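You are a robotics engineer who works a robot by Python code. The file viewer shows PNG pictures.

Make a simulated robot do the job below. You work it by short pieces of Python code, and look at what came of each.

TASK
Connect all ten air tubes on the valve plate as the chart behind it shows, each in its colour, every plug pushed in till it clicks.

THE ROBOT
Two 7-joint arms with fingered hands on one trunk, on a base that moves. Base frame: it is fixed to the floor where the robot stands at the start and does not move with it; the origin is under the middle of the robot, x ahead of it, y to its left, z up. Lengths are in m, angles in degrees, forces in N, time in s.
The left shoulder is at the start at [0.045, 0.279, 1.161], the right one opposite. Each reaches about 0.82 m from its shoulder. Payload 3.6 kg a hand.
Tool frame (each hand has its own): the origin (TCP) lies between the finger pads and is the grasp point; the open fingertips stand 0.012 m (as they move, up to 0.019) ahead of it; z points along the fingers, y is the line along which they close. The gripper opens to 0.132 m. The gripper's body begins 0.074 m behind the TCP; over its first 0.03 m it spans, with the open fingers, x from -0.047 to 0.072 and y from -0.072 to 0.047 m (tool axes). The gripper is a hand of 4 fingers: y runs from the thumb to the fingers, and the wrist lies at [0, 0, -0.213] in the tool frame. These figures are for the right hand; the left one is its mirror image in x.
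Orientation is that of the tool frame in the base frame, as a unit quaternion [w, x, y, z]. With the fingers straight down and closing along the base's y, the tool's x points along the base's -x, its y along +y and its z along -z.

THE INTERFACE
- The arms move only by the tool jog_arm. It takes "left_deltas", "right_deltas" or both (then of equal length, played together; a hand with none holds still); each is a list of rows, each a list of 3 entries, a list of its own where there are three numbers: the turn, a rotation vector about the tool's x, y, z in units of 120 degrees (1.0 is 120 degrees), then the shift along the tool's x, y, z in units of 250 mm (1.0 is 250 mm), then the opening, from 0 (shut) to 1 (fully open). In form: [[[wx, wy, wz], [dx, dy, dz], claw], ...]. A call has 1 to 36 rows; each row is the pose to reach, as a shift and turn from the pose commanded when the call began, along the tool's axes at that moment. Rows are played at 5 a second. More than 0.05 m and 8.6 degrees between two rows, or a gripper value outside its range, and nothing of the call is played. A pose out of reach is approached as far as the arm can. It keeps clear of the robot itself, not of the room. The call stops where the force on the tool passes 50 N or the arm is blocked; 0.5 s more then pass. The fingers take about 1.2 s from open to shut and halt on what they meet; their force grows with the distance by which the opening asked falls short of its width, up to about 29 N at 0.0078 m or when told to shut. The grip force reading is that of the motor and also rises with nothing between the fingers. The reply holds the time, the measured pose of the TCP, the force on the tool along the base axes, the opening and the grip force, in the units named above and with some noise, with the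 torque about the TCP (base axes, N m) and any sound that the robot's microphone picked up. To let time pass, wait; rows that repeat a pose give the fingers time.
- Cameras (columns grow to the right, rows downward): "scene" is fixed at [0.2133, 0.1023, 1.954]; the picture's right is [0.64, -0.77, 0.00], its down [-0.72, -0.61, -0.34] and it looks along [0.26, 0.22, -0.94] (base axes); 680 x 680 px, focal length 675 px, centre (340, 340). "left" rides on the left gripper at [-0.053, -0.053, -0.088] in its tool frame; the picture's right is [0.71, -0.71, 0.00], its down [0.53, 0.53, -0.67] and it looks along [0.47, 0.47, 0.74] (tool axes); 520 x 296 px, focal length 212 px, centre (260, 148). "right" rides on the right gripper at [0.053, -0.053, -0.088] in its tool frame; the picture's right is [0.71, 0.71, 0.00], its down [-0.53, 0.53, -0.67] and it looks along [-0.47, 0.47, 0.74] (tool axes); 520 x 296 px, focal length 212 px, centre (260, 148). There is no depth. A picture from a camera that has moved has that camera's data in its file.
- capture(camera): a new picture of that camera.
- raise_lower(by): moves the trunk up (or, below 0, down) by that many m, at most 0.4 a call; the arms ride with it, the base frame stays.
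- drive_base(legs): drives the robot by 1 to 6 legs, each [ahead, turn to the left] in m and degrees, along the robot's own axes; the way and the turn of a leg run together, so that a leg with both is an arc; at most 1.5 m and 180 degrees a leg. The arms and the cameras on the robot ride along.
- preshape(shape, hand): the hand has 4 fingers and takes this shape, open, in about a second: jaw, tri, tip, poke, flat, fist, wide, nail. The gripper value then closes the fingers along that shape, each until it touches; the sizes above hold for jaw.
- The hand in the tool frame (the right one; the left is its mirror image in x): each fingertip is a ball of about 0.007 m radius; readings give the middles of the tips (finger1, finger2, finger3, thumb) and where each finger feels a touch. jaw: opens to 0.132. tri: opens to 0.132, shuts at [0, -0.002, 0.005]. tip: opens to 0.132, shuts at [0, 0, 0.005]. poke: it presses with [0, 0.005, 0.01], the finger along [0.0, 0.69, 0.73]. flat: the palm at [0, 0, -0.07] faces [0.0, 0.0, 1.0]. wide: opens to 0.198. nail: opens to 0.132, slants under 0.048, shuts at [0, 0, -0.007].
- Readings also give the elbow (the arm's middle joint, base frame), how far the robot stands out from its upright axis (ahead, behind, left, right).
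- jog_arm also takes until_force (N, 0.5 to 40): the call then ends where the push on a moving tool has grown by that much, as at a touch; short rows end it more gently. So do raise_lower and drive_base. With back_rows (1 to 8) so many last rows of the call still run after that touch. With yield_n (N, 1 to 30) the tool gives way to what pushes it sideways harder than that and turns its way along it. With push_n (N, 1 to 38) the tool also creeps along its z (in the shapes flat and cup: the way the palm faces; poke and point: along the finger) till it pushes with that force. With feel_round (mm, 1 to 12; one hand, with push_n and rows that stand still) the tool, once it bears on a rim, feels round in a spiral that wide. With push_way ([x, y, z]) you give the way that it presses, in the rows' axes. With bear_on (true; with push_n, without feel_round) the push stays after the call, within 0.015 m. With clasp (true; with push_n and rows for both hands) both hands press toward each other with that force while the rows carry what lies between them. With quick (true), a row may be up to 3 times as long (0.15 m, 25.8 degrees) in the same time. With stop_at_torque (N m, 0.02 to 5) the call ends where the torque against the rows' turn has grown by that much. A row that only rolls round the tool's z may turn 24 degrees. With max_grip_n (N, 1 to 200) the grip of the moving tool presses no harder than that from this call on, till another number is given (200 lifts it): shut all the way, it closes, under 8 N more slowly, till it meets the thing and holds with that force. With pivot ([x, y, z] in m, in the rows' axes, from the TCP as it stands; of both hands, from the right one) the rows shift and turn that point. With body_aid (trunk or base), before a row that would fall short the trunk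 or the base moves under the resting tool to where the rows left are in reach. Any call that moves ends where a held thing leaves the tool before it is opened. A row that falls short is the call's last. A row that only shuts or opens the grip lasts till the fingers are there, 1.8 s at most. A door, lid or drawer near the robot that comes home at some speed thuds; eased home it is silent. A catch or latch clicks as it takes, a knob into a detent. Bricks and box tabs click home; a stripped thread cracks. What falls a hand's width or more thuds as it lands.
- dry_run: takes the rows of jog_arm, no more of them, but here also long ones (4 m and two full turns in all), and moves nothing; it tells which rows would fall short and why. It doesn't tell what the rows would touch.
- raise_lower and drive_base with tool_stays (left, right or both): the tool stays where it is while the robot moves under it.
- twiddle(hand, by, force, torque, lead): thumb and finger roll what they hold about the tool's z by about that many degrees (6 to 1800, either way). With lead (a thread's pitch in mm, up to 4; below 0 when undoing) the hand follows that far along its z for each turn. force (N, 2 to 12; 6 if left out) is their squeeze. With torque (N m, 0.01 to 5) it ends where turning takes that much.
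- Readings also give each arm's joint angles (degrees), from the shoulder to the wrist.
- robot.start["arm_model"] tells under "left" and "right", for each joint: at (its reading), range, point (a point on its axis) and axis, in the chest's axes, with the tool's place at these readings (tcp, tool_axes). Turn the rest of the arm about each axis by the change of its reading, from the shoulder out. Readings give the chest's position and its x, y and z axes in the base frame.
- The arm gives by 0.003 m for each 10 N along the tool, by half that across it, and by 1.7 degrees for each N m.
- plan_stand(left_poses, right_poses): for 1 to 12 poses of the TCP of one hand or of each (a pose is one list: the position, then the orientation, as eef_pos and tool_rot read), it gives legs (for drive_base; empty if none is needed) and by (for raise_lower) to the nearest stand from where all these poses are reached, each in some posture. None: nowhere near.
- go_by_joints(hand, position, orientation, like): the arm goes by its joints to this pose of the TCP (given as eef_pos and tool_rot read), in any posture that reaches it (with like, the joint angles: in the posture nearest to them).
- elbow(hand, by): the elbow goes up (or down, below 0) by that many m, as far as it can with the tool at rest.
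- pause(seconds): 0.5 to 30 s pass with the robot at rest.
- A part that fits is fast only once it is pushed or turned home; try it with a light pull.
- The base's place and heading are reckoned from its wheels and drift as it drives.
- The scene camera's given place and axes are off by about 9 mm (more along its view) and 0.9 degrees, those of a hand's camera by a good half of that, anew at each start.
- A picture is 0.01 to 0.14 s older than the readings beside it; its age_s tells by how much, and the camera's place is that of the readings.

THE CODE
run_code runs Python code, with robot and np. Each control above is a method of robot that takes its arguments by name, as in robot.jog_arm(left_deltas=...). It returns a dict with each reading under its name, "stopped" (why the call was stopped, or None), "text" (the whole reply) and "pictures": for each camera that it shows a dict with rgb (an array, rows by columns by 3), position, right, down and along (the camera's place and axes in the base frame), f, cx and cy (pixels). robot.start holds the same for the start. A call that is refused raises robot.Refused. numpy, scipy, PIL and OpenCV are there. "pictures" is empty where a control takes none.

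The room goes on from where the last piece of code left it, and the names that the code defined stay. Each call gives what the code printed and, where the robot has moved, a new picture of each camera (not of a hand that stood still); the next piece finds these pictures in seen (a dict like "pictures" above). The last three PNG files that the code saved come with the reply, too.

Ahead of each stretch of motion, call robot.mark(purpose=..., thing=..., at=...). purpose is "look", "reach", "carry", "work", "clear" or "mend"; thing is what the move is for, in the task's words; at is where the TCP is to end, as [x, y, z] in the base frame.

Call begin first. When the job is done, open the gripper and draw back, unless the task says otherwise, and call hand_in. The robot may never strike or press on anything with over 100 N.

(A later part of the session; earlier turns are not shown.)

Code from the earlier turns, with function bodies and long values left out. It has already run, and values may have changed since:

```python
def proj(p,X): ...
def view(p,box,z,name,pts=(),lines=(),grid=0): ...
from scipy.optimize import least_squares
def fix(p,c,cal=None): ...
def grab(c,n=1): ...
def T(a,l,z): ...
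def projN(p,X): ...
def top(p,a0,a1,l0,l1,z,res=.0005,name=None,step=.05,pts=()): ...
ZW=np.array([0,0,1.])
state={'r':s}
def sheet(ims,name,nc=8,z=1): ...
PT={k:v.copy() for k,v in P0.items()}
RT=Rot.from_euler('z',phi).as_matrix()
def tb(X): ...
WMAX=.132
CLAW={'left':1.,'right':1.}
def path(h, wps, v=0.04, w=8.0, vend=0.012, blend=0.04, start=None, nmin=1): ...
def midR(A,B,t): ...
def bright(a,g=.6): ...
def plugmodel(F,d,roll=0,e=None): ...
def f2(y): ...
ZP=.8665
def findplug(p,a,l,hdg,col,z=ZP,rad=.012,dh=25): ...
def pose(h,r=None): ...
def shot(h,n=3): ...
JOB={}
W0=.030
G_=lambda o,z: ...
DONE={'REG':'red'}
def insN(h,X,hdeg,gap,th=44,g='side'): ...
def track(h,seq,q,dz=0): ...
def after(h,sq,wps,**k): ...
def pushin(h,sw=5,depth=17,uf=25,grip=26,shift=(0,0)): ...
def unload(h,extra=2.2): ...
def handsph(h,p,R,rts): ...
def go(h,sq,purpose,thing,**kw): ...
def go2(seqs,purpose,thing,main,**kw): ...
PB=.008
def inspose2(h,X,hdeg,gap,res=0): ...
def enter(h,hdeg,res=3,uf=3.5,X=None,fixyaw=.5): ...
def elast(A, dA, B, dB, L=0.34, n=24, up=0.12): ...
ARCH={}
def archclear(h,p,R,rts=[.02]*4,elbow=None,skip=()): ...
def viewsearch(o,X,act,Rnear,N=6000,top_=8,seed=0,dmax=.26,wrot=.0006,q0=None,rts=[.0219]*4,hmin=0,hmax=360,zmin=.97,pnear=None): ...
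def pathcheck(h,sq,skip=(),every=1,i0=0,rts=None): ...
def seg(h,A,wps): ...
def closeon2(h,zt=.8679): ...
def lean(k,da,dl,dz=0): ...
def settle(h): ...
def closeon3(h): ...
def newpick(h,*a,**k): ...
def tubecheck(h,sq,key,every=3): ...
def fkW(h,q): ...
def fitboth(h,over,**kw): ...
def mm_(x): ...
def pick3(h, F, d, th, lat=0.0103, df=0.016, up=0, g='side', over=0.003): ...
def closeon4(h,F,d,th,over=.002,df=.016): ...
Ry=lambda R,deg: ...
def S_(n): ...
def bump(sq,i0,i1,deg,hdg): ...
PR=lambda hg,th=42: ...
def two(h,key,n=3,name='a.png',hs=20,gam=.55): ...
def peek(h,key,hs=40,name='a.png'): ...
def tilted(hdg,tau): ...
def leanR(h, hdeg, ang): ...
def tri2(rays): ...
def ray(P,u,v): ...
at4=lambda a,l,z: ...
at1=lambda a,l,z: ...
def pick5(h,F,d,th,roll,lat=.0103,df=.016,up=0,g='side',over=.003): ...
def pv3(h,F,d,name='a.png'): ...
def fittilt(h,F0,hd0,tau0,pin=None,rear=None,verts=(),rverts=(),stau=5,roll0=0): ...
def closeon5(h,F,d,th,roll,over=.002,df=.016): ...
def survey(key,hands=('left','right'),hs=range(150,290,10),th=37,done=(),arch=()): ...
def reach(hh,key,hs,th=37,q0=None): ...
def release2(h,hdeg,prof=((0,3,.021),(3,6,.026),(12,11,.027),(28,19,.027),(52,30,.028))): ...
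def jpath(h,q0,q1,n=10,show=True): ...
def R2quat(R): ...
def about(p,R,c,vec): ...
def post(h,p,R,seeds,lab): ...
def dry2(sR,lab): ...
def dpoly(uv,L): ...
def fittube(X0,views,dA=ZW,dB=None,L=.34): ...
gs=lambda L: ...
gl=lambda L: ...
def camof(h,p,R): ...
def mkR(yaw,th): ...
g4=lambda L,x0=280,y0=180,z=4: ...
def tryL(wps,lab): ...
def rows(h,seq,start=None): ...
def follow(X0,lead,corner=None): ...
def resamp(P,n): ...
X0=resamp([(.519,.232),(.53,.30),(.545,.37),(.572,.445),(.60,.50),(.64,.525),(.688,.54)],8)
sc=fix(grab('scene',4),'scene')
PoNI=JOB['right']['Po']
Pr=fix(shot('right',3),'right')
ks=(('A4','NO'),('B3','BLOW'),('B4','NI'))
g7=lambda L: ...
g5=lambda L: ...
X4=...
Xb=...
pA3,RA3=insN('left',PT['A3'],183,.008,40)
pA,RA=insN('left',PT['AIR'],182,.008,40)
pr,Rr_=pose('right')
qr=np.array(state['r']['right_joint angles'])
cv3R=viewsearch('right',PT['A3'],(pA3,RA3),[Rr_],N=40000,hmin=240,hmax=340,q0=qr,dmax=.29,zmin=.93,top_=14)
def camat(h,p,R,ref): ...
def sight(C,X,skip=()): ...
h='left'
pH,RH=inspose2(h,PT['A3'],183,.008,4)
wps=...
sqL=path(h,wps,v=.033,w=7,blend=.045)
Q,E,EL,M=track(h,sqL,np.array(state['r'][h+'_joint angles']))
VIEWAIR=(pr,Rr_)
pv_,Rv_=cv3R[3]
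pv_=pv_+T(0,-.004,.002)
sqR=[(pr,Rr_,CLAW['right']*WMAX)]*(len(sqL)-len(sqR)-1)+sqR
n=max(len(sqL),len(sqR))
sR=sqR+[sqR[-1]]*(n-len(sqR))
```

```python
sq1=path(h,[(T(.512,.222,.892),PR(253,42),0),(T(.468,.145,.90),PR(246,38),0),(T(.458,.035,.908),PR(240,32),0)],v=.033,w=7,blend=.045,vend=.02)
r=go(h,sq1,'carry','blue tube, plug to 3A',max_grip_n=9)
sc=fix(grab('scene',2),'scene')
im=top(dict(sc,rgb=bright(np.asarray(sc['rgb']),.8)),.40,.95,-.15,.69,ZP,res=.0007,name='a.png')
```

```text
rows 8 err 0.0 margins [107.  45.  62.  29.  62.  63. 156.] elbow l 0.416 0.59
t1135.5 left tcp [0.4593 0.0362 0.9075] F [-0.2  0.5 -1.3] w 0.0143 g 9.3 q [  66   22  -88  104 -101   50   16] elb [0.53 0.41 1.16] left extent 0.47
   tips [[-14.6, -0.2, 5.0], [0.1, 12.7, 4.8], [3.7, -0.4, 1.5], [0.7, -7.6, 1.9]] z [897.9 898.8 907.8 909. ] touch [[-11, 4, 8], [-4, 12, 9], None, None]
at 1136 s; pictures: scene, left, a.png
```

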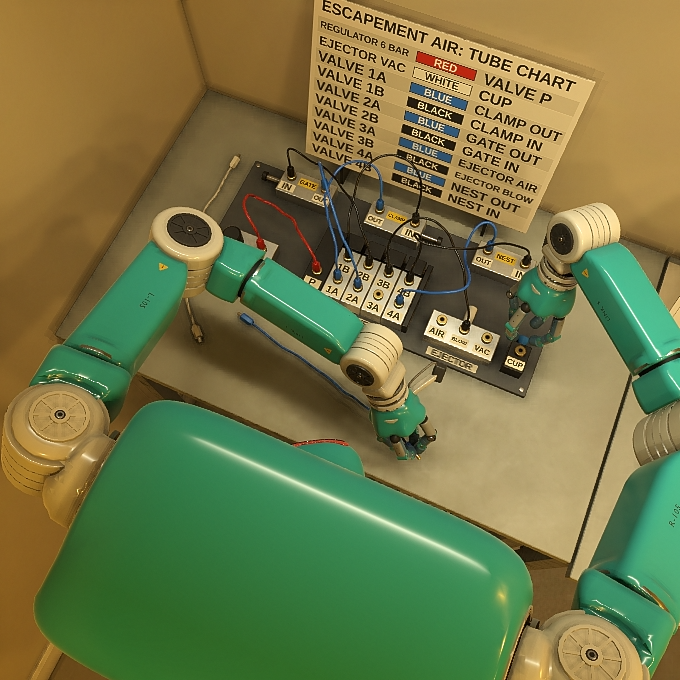

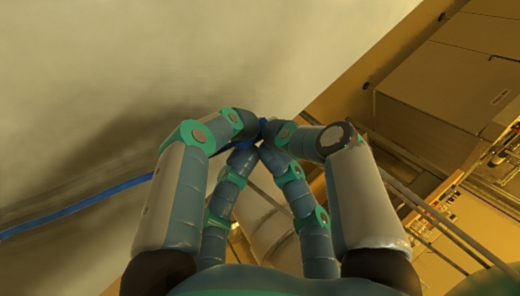

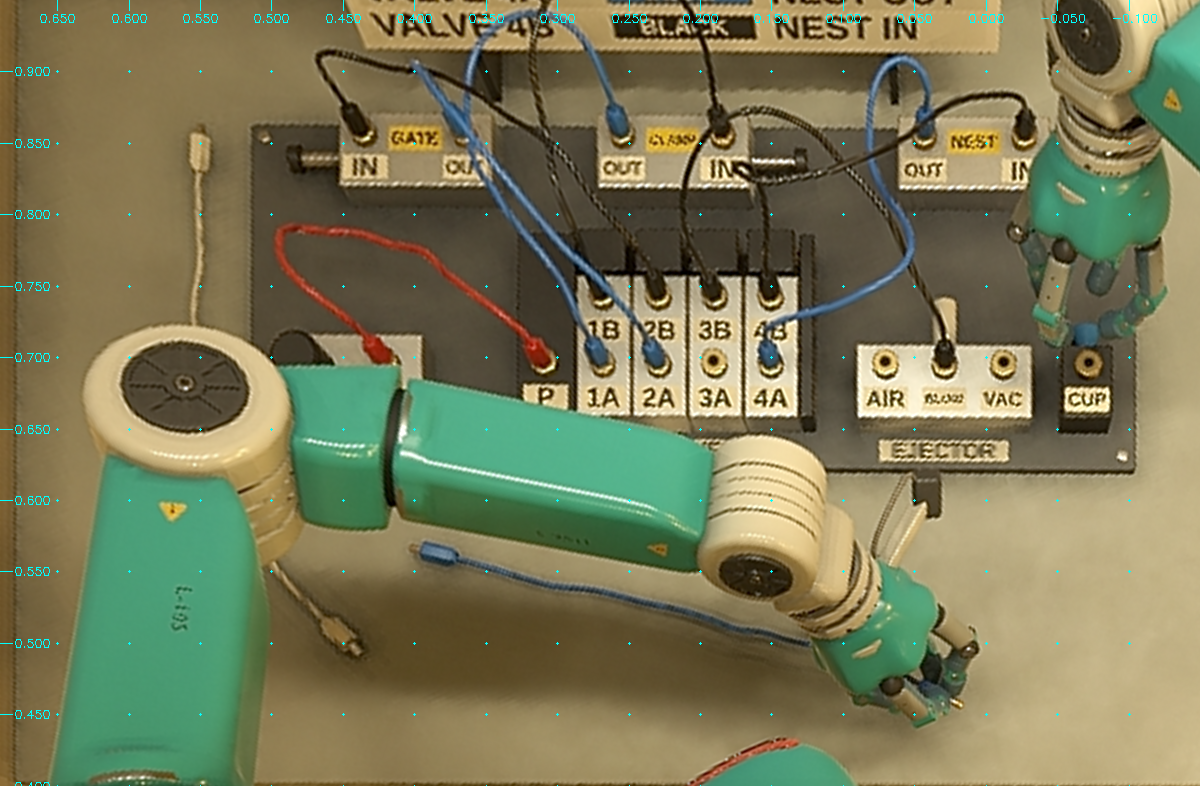

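```python
pH,RH=inspose2(h,PT['A3'],186,.008,5)
wps=[(T(.53,.085,.965),PR(216,2),0),(T(.62,.165,.98),PR(192,-35),0),(pH+T(-.008,0,.012),RH,0),(pH,RH,0)]
sqL=path(h,wps,v=.033,w=7,blend=.045)
pathcheck(h,sqL,skip=('A3',))
sqR=path('right',[(pv_,Rv_,None)],v=.02,w=4,nmin=5)
sqR=[(pr,Rr_,CLAW['right']*WMAX)]*(len(sqL)-len(sqR)-1)+sqR
r=go2({'left':sqL,'right':sqR},'carry','blue tube, plug to 3A','left',max_grip_n=9)
if r: two(h,'A3',n=4,hs=26)
```

```text
left 16 rows; err 0.0000 margin 9 elbow l 0.37..0.42 [(13, 'A2-GO', 'f2.1.0', 15), (16.3, 'A4', 'f1.0.2', 15), (16.8, 'A2', 'f2.0.2', 15), (18, 'A4-NO', 'f1.1.0', 15), (25.7, 'valve', 'f4.1.0', 15), (39.0, 'table', 'f2.0.0', 0)]
left rows 16 err 0.0 margins [ 83.  43.  44.  30.   9.  27. 158.] elbow l 0.368 0.421
right rows 16 err 0.0 margins [100.  52.  83.  65.  67.  15. 163.] elbow l -0.257 -0.248
hands apart 0.08
t1142.6 left tcp [0.6661 0.1814 0.936 ] F [-0.3 -0.3 -0.2] w 0.0142 g 8.5 q [  92   21 -118  109 -147   76    3] elb [0.56 0.37 1.29] left extent 0.446
   tips [[-14.6, -0.2, 5.0], [0.5, 12.3, 5.1], [3.7, -0.4, 1.5], [0.7, -7.6, 1.9]] z [940.1 938.6 932.9 930.5] touch [[-13, 2, 9], [-4, 11, 9], None, None]
at 1145 s; pictures: scene, right, left, a.png
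```

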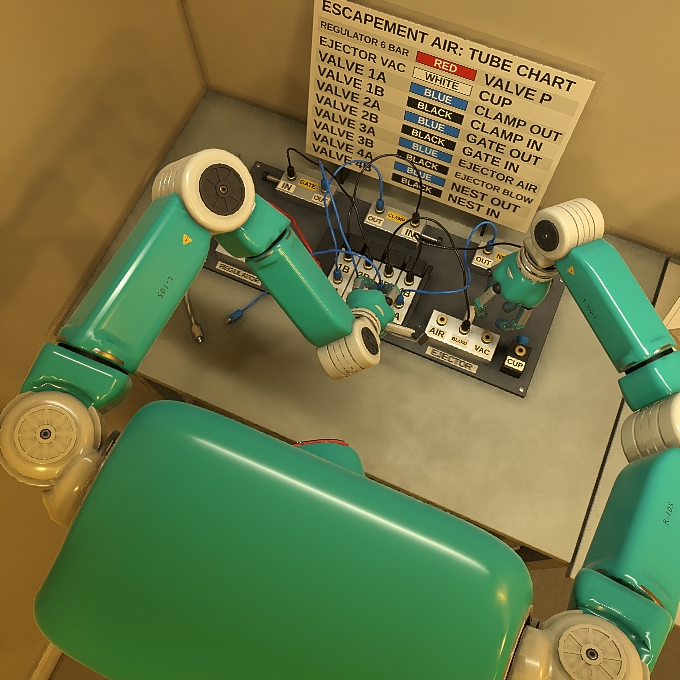

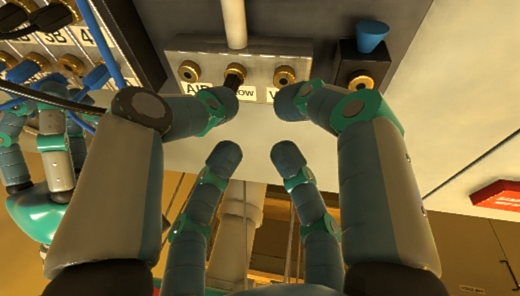

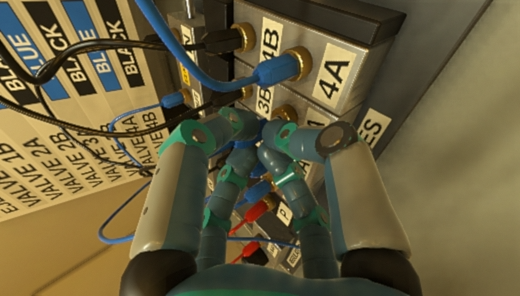

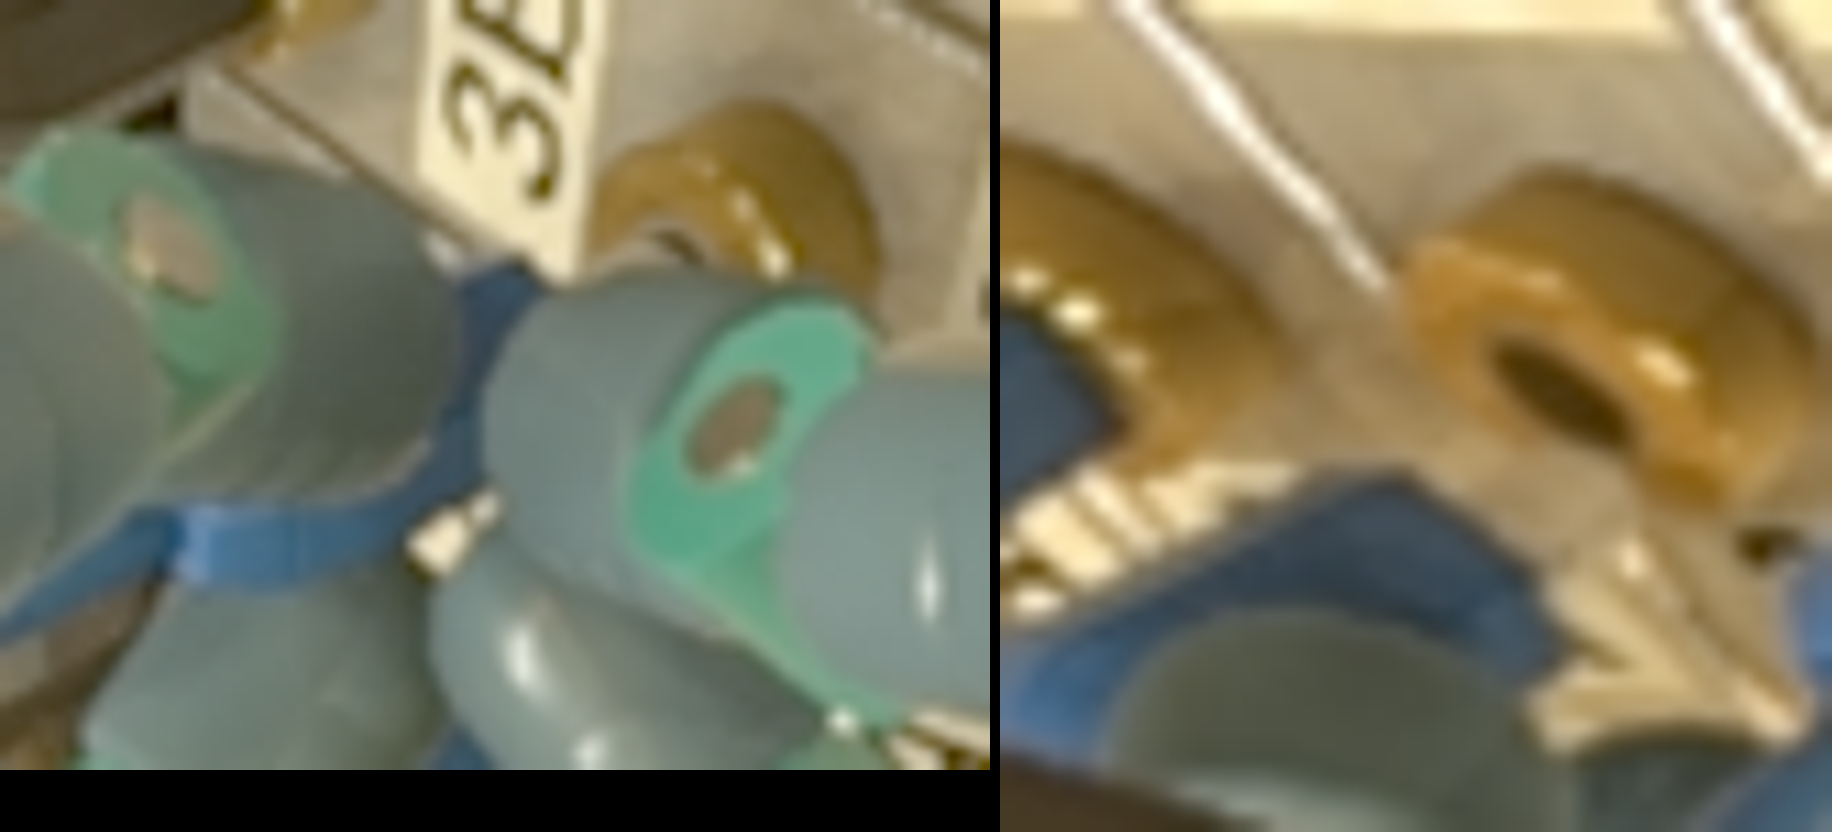

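```python
fitboth(h,[(400,470),(545,577)],A=(292,588),edges=[(60,(400,535)),(60,(470,495))],front=[(180,(515,258))],rim=[(592,212),(615,162),(660,143),(720,178),(765,242)],foot=[(762,100),(820,135),(865,210),(878,280)],ohole=(560,395),opin=(562,497),th0=42)
```

```text
theta 35.2 u 1.0 z 18.8 w -1.0 (tips -0.7) roll -0.2 yaw -3.9 | pinch 16.4 behind the face, 5.3 over the axis socket [-1.2 -0.4  1.5] rms 0.70 max 1.4
pin tip - hole (mm) [-1.8 -3.9  3.9] tilt 8.9 top leans [0.13 0.09]
theta 36.5 u 1.0 z 18.7 w -1.3 (tips -0.7) roll -4.3 yaw -2.8 | pinch 16.4 behind the face, 4.9 over the axis socket [-1.2 -0.3  1.5] rms 0.77 max 1.7
pin tip - hole (mm) [-1.7 -4.1  4. ] tilt 7.3 top leans [0.11 0.06]
at 1145 s; pictures: a.png
```

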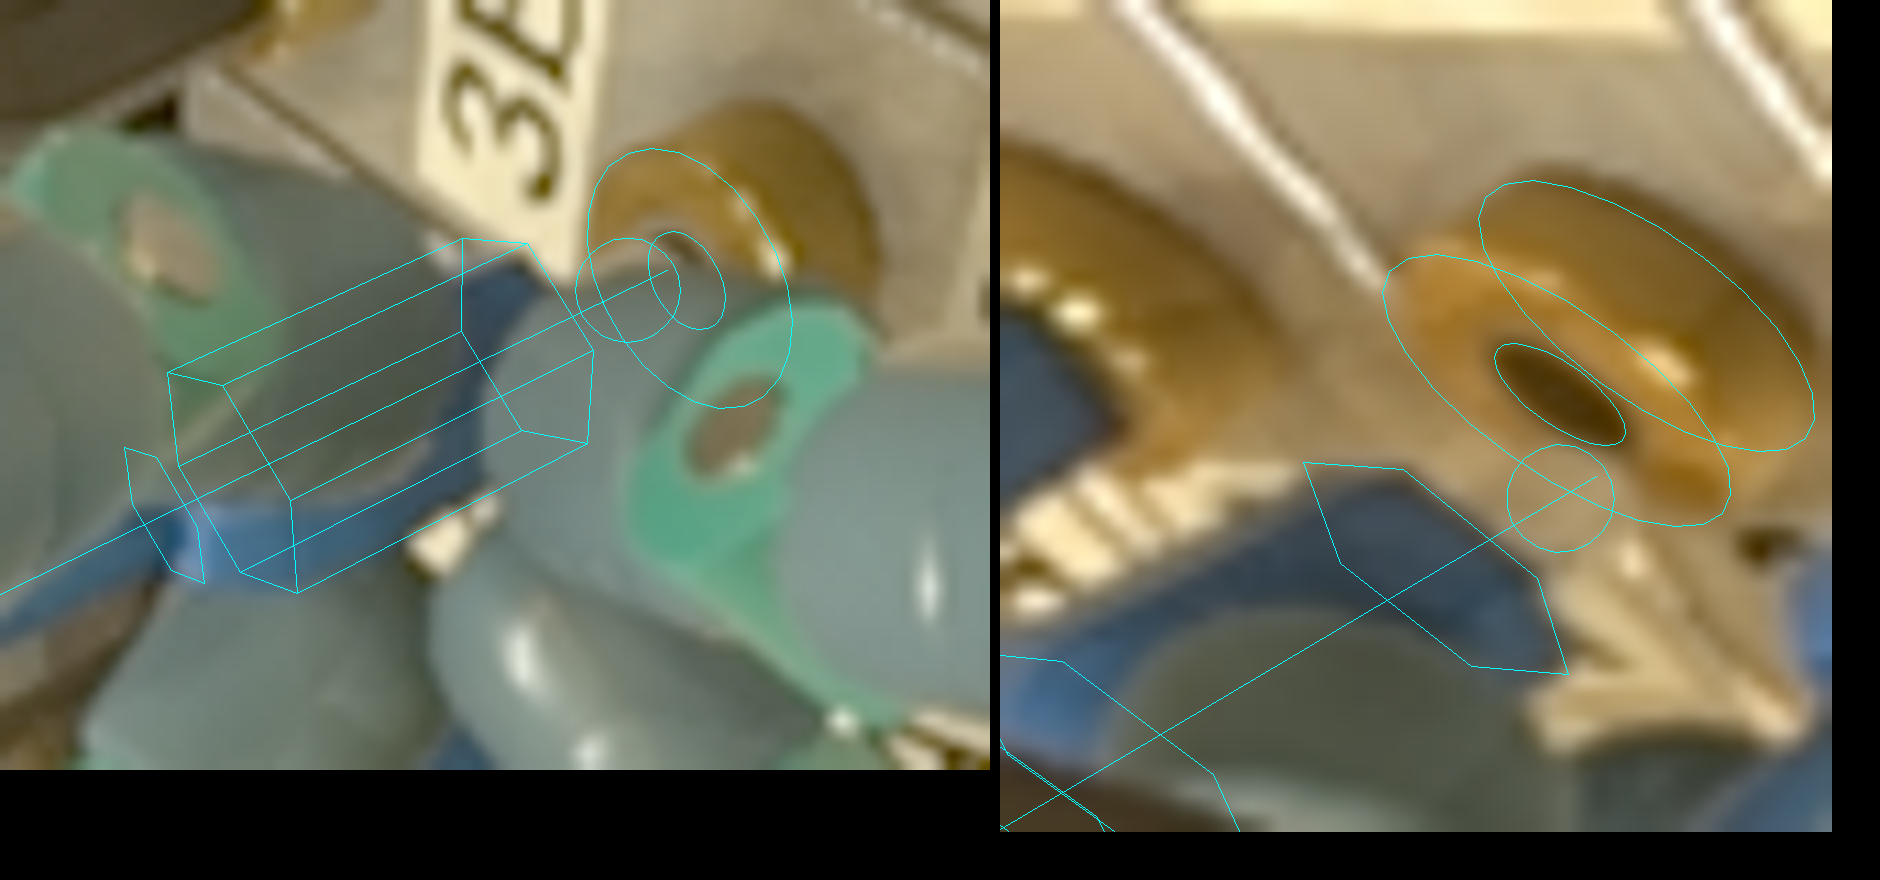

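```python
JOB[h]['thing']='blue tube, plug into 3A'
g=enter(h,186,res=4)
two(h,'A3',n=3,hs=26)
```

```text
>> stopped in row 7 (left hand): the force on the tool changed by as much as was asked; the commanded pose now lies on the row's line, as far along as the tool got
t1147.2 left tcp [0.6686 0.1847 0.9286] F [-1.  -0.3 -0.4] w 0.0142 g 9.7 q [  91   20 -120  108 -151   78    3] elb [0.56 0.37 1.28] left extent 0.445
   tips [[-14.6, -0.2, 5.0], [0.5, 12.3, 5.1], [3.7, -0.4, 1.5], [0.7, -7.6, 1.9]] z [932.9 931.9 925.5 922.8] touch [[-12, 2, 9], [-4, 12, 9], None, None]
pin tip - hole (mm) [ 1.8 -0.7 -2.9] tilt 4.2 top leans [0.07 0.03]
at 1149 s; pictures: scene, left, a.png
```

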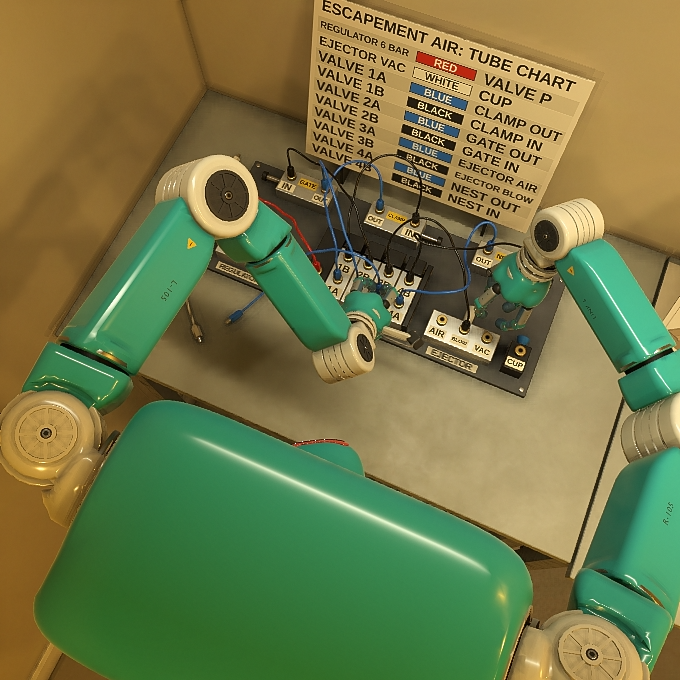

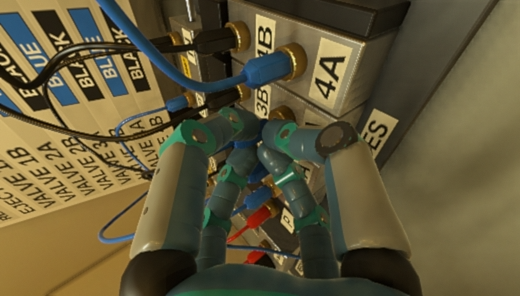

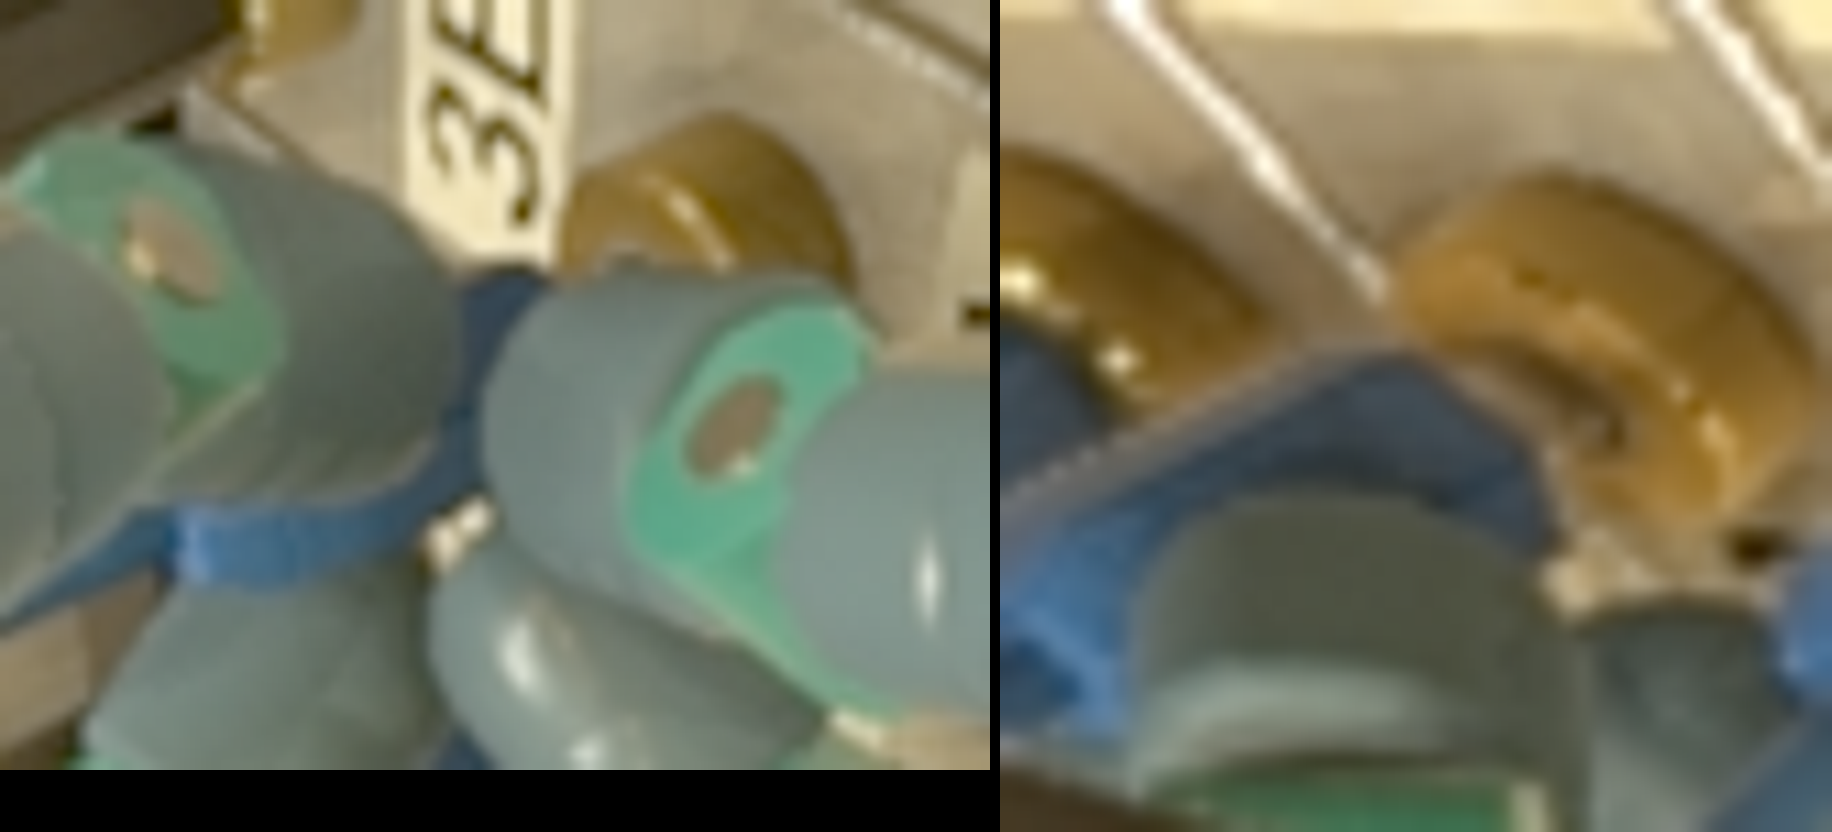

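```python
r=pushin(h,sw=3,depth=17,shift=(-1.8,.5))
print(r.get('heard'))
peek(h,'A3',34)
```

```text
>> heard snap
t1152.8 left tcp [0.668  0.1846 0.9214] F [-0.2 -1.4 18. ] w 0.0143 g 25.9 q [  90   20 -120  107 -150   76    3] elb [0.56 0.37 1.28] left extent 0.445
   tips [[-13.0, 0.5, 4.9], [-0.3, 11.2, 3.6], [0.4, -0.3, -2.2], [-0.4, -7.5, 0.7]] z [925.1 925.2 922.5 917.1] touch [[-12, 3, 10], [-3, 10, 9], None, None]
pin tip - hole (mm) [  0.6  -0.8 -10.4] tilt 5.6 top leans [0.09 0.04]
snap
at 1154 s; pictures: scene, left, a.png
```

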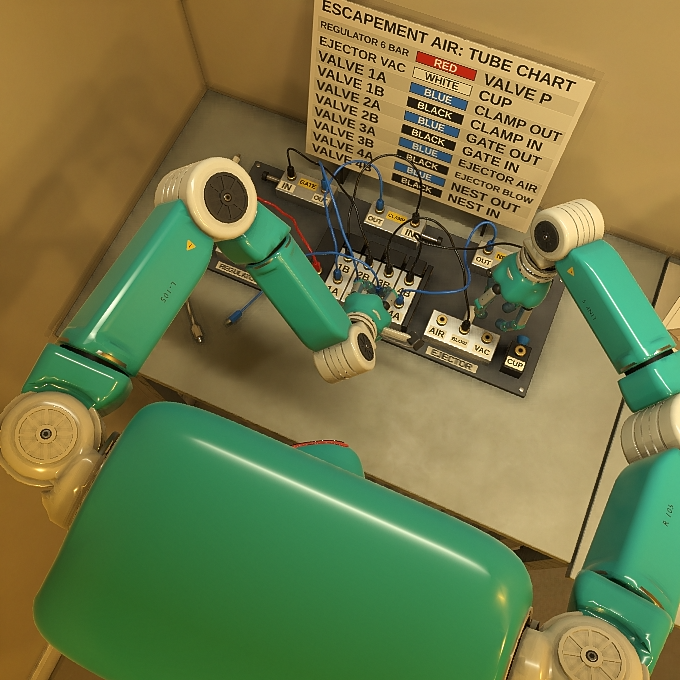

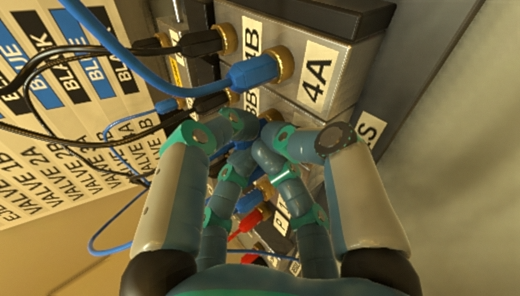

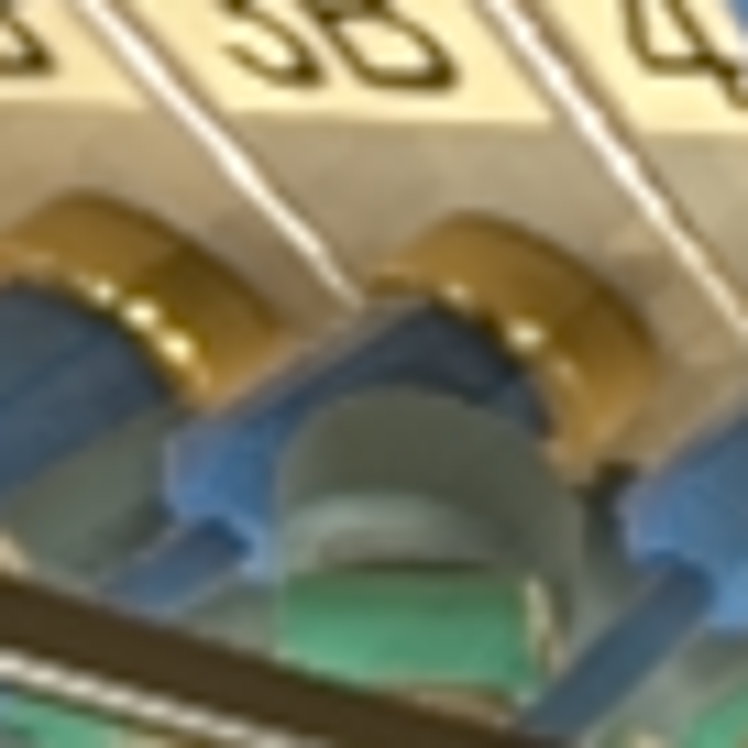

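```python
DONE['A3']='blue'
r=unload(h,extra=3.0)
sc=fix(grab('scene',4),'scene')
im=top(dict(sc,rgb=bright(np.asarray(sc['rgb']),.75)),.44,.85,.10,.60,ZP,res=.0005,name='a.png')
Pl=fix(shot('left',3),'left')
view(dict(rgb=bright(np.asarray(Pl['rgb']),.7)),(40,120,360,296),4,'b.png')
```

```text
t1156.7 left tcp [0.6667 0.185  0.9228] F [ 3.3 -1.8 -5.4] w 0.0142 g 25.9 q [  91   20 -120  108 -149   75    2] elb [0.55 0.37 1.28] left extent 0.446
   tips [[-13.0, 0.5, 4.9], [-0.2, 10.6, 5.0], [0.4, -0.3, -2.2], [-0.4, -7.5, 0.7]] z [926.2 925.1 923.9 918.5] touch [[-12, 3, 9], [-3, 11, 9], None, None]
at 1160 s; pictures: scene, a.png, b.png
```

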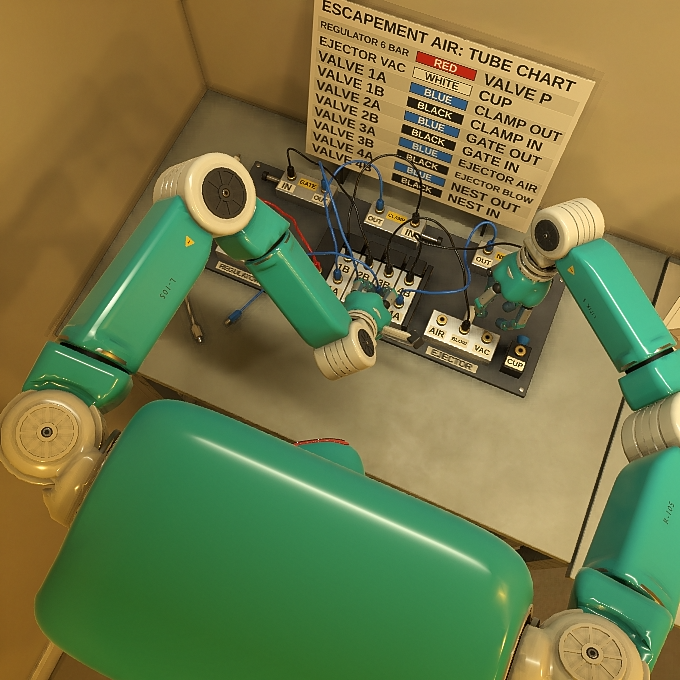

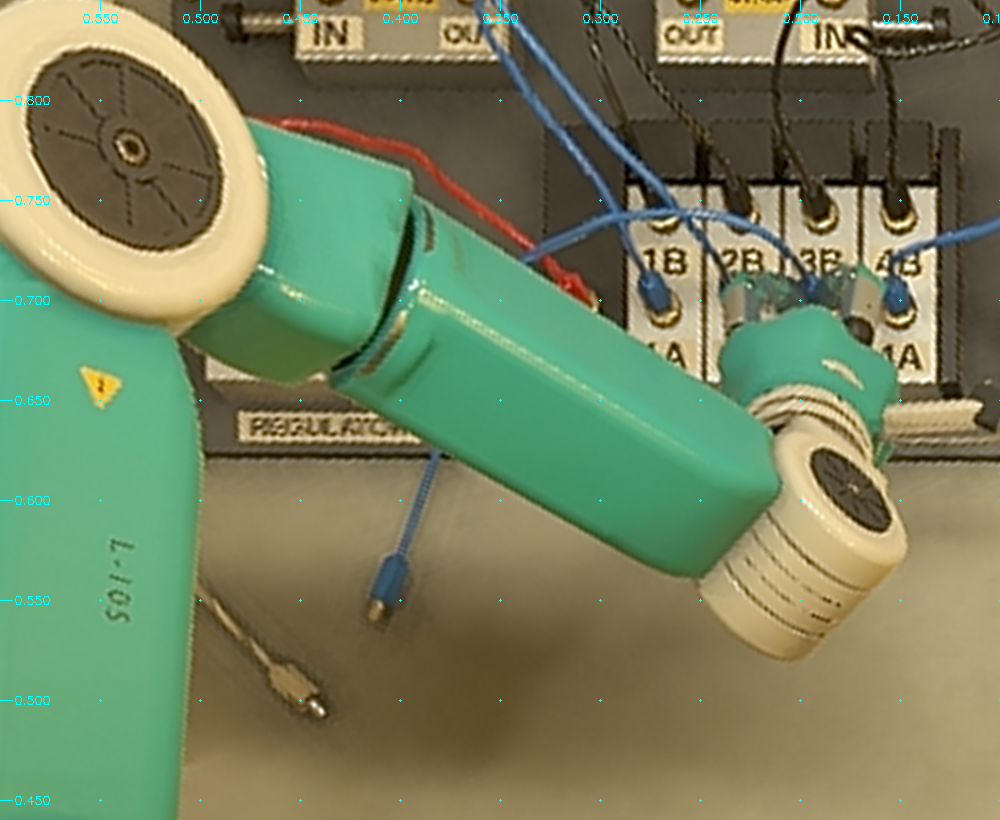

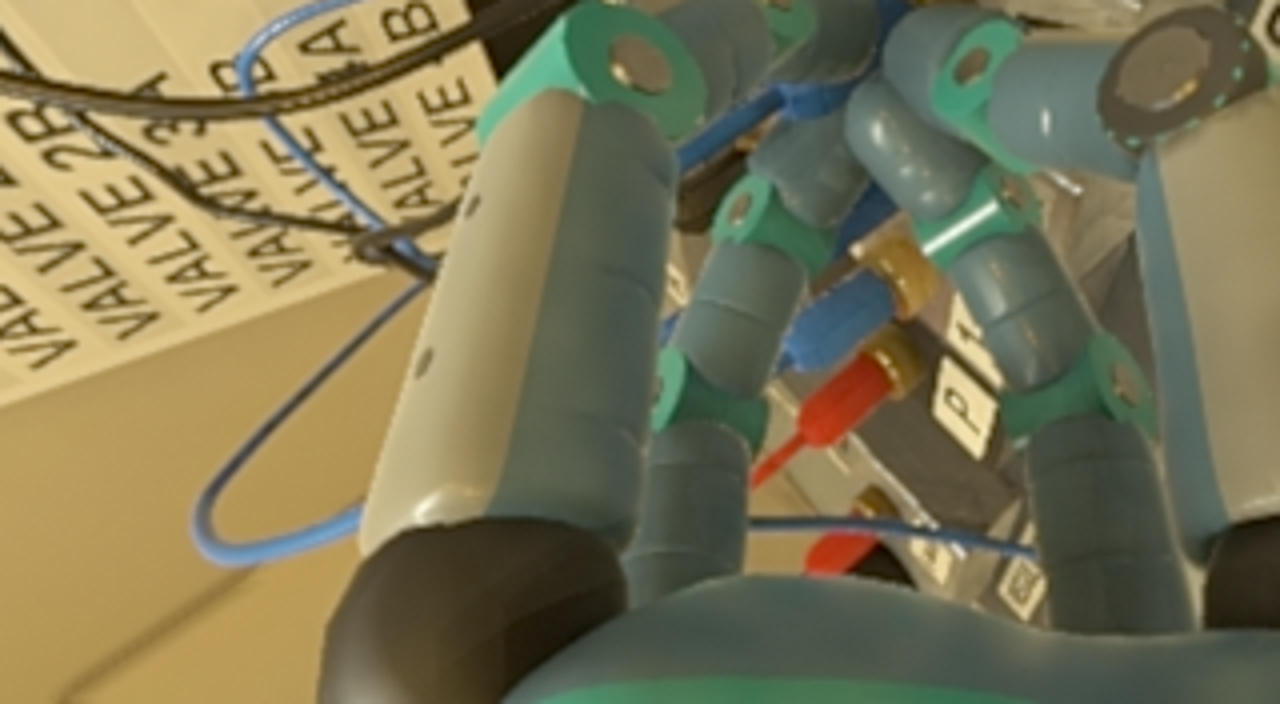

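```python
Ft,ht,v=findplug(sc,.551,.409,162,'blue')
uv=proj(sc,Ft).astype(int);print(uv);bx=(int(uv[0])-20,int(uv[1])-35,int(uv[0])+40,int(uv[1])+20)
ims=[view(dict(rgb=bright(np.asarray(sc['rgb']),.6)),bx,12,None)]
for tau in (0,20):
    d_=tilted(ht,tau);F_=Ft.copy();F_[2]=max(.8635+PB*np.sin(np.radians(tau)),.8667)
    ims.append(view(dict(rgb=bright(np.asarray(sc['rgb']),.6)),bx,12,None,lines=[projN(sc,np.array(l))[0] for l in plugmodel(F_,d_)]))
sheet(ims,'a.png',3);print(bx)
```

```text
plug face [0.55   0.4092 0.8665] heading 158.0 fit 0.87
[230 319]
(210, 284, 270, 339)
at 1160 s; pictures: none, as the robot has not moved
```

```python
sheet(ims,'a.png',2)
```

```text
at 1160 s; pictures: a.png
```

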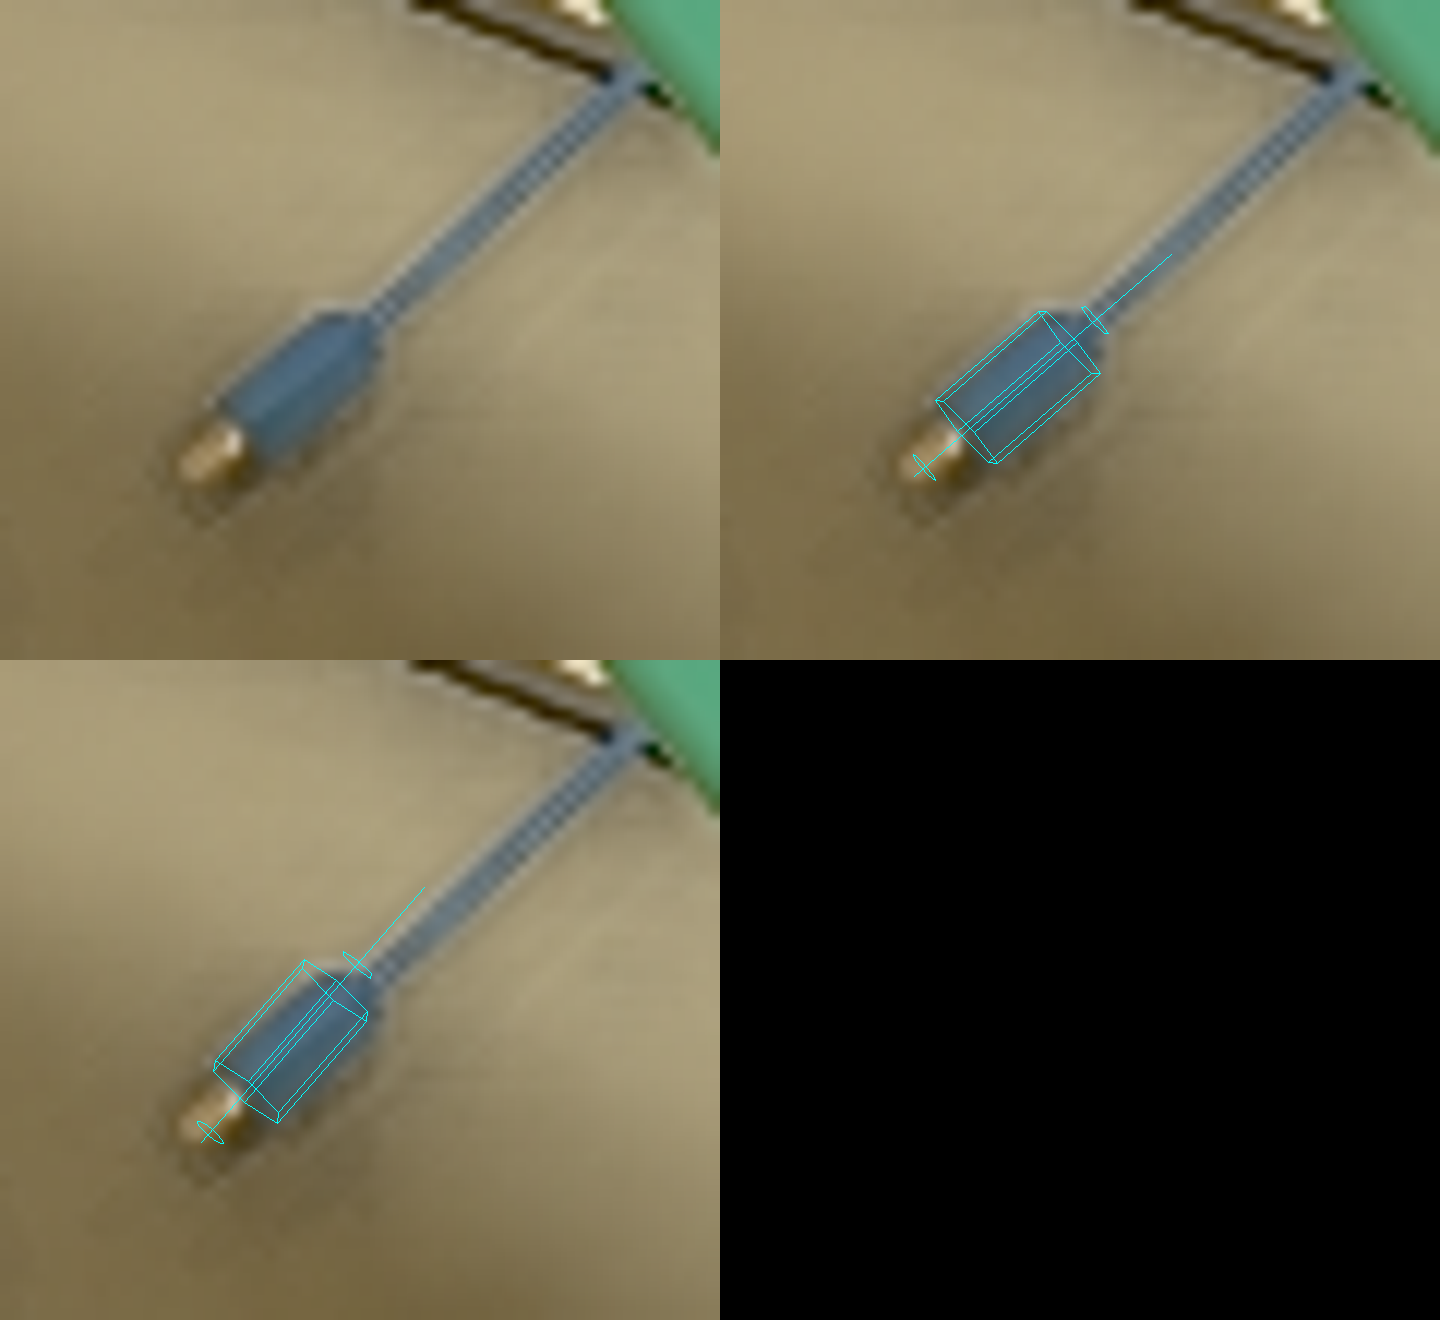

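```python
gs=G_(bx[:2],12)
def topinv(u,v,a1=.85,l1=.60,res=.0005):return proj(sc,T(a1-v*res,l1-u*res,ZP))
spts=[topinv(*x) for x in [(800,255),(770,232),(720,216),(660,213),(600,222),(560,238),(530,256)]]+[gs(620,85),gs(500,205),gs(420,283)]
lpts=[(40+u/4,120+v/4) for u,v in [(355,520),(290,545),(230,555),(200,525),(215,485),(290,400),(400,300),(760,522),(850,524),(940,535),(1025,551)]]
best=[]
for tau in (5,15,25,35,45):
    def f(x):
        d_=tilted(x[2],tau);F_=T(x[0],x[1],max(.8635+PB*np.sin(np.radians(tau)),.8667))
        return np.r_[proj(sc,F_+d_*PB)-gs(205,462),proj(sc,F_-d_*.0237)-gs(375,325)]
    o=least_squares(f,[.55,.409,158],x_scale=[.001,.001,1]);d_=tilted(o.x[2],tau);F_=T(o.x[0],o.x[1],max(.8635+PB*np.sin(np.radians(tau)),.8667))
    X=elast(PT['A3']+[0,0,.0237],ZW,F_-d_*.0237,-d_);X=fittube(X,[(sc,spts),(Pl,lpts)],dA=ZW,dB=-d_)
    e=X[-2]-X[-1];e2=X[-3]-X[-2]
    print(tau,o.x.round(4),o.fun.round(2),'end slopes',np.degrees(np.arcsin([e[2]/np.linalg.norm(e),e2[2]/np.linalg.norm(e2)])).round());best.append((F_,d_,X))
print((best[2][2]@RT).round(3)[::2])
```

```text
[np.float64(6.5), np.float64(4.5)]
5 [  0.5507   0.4092 153.6079] [ 0. -0. -0.  0.] end slopes [21. 23.]
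[np.float64(6.6), np.float64(4.5)]
15 [  0.5508   0.4092 149.1669] [ 0.1  -0.07 -0.1   0.07] end slopes [21. 21.]
[np.float64(6.7), np.float64(4.9)]
25 [  0.551    0.4089 144.7583] [ 0.49 -0.29 -0.49  0.29] end slopes [20. 19.]
[np.float64(7.0), np.float64(5.3)]
35 [  0.5511   0.4081 140.6583] [ 1.19 -0.57 -1.17  0.58] end slopes [19. 17.]
[np.float64(7.1), np.float64(5.6)]
45 [  0.5514   0.407  137.1156] [ 2.18 -0.87 -2.15  0.88] end slopes [18. 14.]
[[0.681 0.185 0.93 ]
 [0.685 0.19  0.96 ]
 [0.689 0.195 0.99 ]
 [0.685 0.209 1.015]
 [0.685 0.235 0.999]
 [0.684 0.262 0.984]
 [0.68  0.288 0.967]
 [0.669 0.307 0.945]
 [0.654 0.323 0.924]
 [0.636 0.34  0.905]
 [0.616 0.361 0.896]
 [0.593 0.38  0.887]
 [0.569 0.397 0.877]]
at 1160 s; pictures: none, as the robot has not moved
```

```python
Ft,dt=best[1][:2];ARCH['A3','tr']=elast(PT['A3']+[0,0,.0237],ZW,Ft-dt*.0237,-dt)
ARCH['A3','tr']=fittube(ARCH['A3','tr'],[(sc,spts)],dA=ZW,dB=-dt,L=.33);print((ARCH['A3','tr']@RT).round(3)[::2])
ph,Rh=pick5(h,Ft,dt,44,0,.0125,up=.012,over=.002);p0,R0=pose(h)
sq0=release2(h,186)
wps=[(T(.565,.19,.985),midR(R0,Rh,.08),.028),(T(.515,.27,.99),midR(R0,Rh,.45),.028),(T(.515,.39,.96),midR(R0,Rh,.88),W0),(ph+T(-.008,.005,.022),Rh,W0),(ph,Rh,W0)]
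sqL=after(h,sq0,wps)
Q,E,EL,M=track(h,sqL,np.array(state['r'][h+'_joint angles']))
for i in range(0,len(sqL),2):print(i,tb(sqL[i][0]).round(3),Q[i].round(),E[i].round(4),EL[i].round(2),archclear(h,*sqL[i][:2],[.021]*4,T(*EL[i]))[:2])
pathcheck(h,sqL,skip=('A3',),i0=3)
print(robot.dry_run(left_deltas=rows('left',sqL))['text'][:200])
```

```text
[np.float64(0.9)]
[[0.681 0.185 0.93 ]
 [0.687 0.191 0.956]
 [0.69  0.21  0.975]
 [0.69  0.236 0.984]
 [0.687 0.263 0.985]
 [0.682 0.289 0.978]
 [0.673 0.312 0.967]
 [0.661 0.331 0.951]
 [0.646 0.347 0.934]
 [0.629 0.36  0.916]
 [0.612 0.372 0.899]
 [0.592 0.385 0.884]
 [0.57  0.397 0.873]]
0 [0.667 0.185 0.926] [  91.   20. -120.  108. -149.   75.    2.] 0.0 [0.56 0.37 1.28] [('A2-GO', 6, 'f2.1.0'), ('A3-tr', 6, 'f1.0.0')]
2 [0.655 0.184 0.934] [  93.   20. -121.  111. -147.   76.    4.] 0.0 [0.56 0.36 1.29] [('A3-tr', 12, 'f2.0.0'), ('A2-GO', 16, 'f2.1.0')]
4 [0.615 0.18  0.953] [  97.   18. -120.  119. -145.   82.   10.] 0.0 [0.56 0.34 1.31] [('A3-tr', 50, 'f2.0.0'), ('A4-NO', 53, 'f1.0.0')]
6 [0.567 0.192 0.983] [ 104.   20. -119.  130. -137.   80.   12.] 0.0 [0.55 0.34 1.35] [('A3-tr', 101, 'f2.0.0'), ('A2-GO', 102, 'f2.0.0')]
8 [0.538 0.233 0.988] [ 110.   30. -123.  137. -130.   63.   -0.] 0.0 [0.54 0.39 1.4 ] [('A1-CO', 120, 'f2.1.0'), ('A3-tr', 120, 'f2.1.0')]
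10 [0.516 0.277 0.988] [ 112.   40. -127.  137. -117.   50.  -25.] 0.0 [0.52 0.44 1.42] [('A3-tr', 123, 'f2.1.0'), ('REG-P', 132, 'f2.2.0')]
12 [0.515 0.33  0.975] [ 106.   51. -126.  130.  -96.   50.  -62.] 0.0 [0.51 0.5  1.4 ] [('A3-tr', 97, 'f2.1.0'), ('REG-P', 122, 'f2.2.0')]
14 [0.516 0.383 0.961] [  99.   56. -124.  119.  -80.   60.  -92.] 0.0 [0.5  0.54 1.37] [('A3-tr', 78, 'f2.1.0'), ('REG-P', 105, 'palm')]
16 [0.541 0.408 0.922] [  90.   51. -121.  102.  -73.   67. -109.] 0.0 [0.52 0.52 1.32] [('A3-tr', 35, 'f2.0.0'), ('REG-P', 41, 'palm')]
18 [0.553 0.408 0.894] [  85.   47. -120.   94.  -73.   68. -113.] 0.0 [0.52 0.51 1.29] [('REG-P', 11, 'palm'), ('A3-tr', 11, 'f2.0.0')]
left 19 rows; err 0.0000 margin 6 elbow l 0.34..0.54 [(11, 'A3-tr', 'f2.0.0', 18), (11, 'REG-P', 'palm', 18), (15.4, 'table', 'f1.0.0', 18), (25.0, 'valve', 'f4.0.0', 3), (25.9, 'A4', 'f1.0.0', 3), (28.1, 'reg', 'f2.2.0', 18)]
every row is in reach
left fingertips at the last pose, as now bent (base frame): [[0.41, 0.542, 0.887], [0.413, 0.559, 0.888], [0.408, 0.552, 0.898], [0.401, 0.549, 0.897]]
at 1162 s; pictures: scene
```

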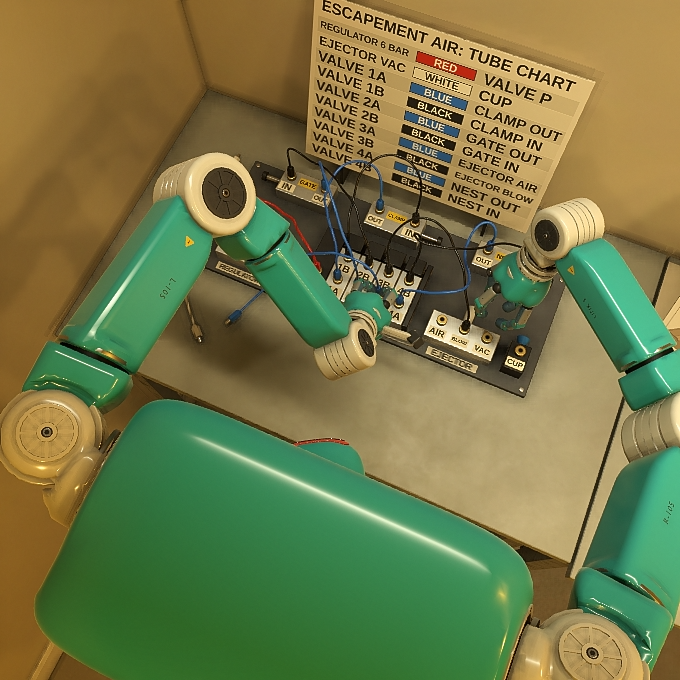

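```python
JOB[h]=dict(h=h,g='side',thing='blue tube, free plug for EJECTOR AIR',th=44,ztouch=JOB[h].get('ztouch'))
sqR=path('right',[(*VIEWAIR,None)],v=.02,w=4,nmin=5)
r=go2({'left':sqL,'right':sqR},'reach',JOB[h]['thing'],'left',max_grip_n=7)
if r:pv3(h,Ft,dt)
```

```text
left rows 19 err 0.0 margins [58. 41. 20.  6. 15. 33. 59.] elbow l 0.343 0.535
right rows 19 err 0.0 margins [101.  50.  82.  65.  66.  14. 163.] elbow l -0.258 -0.243
hands apart 0.092
t1169.2 left tcp [0.5523 0.4083 0.8952] F [-0.2  0.6  0.1] w 0.0282 g 0.0 q [  89   46 -124   95  -70   66 -114] elb [0.53 0.5  1.3 ] left extent 0.581
   tips [[-20.7, -0.1, 6.3], [0.3, 22.2, 5.7], [20.7, 0.0, 4.5], [0.1, -21.4, 6.0]] z [882.6 882.7 898.3 897.3] touch []
at 1169 s; pictures: scene, right, left, a.png
```

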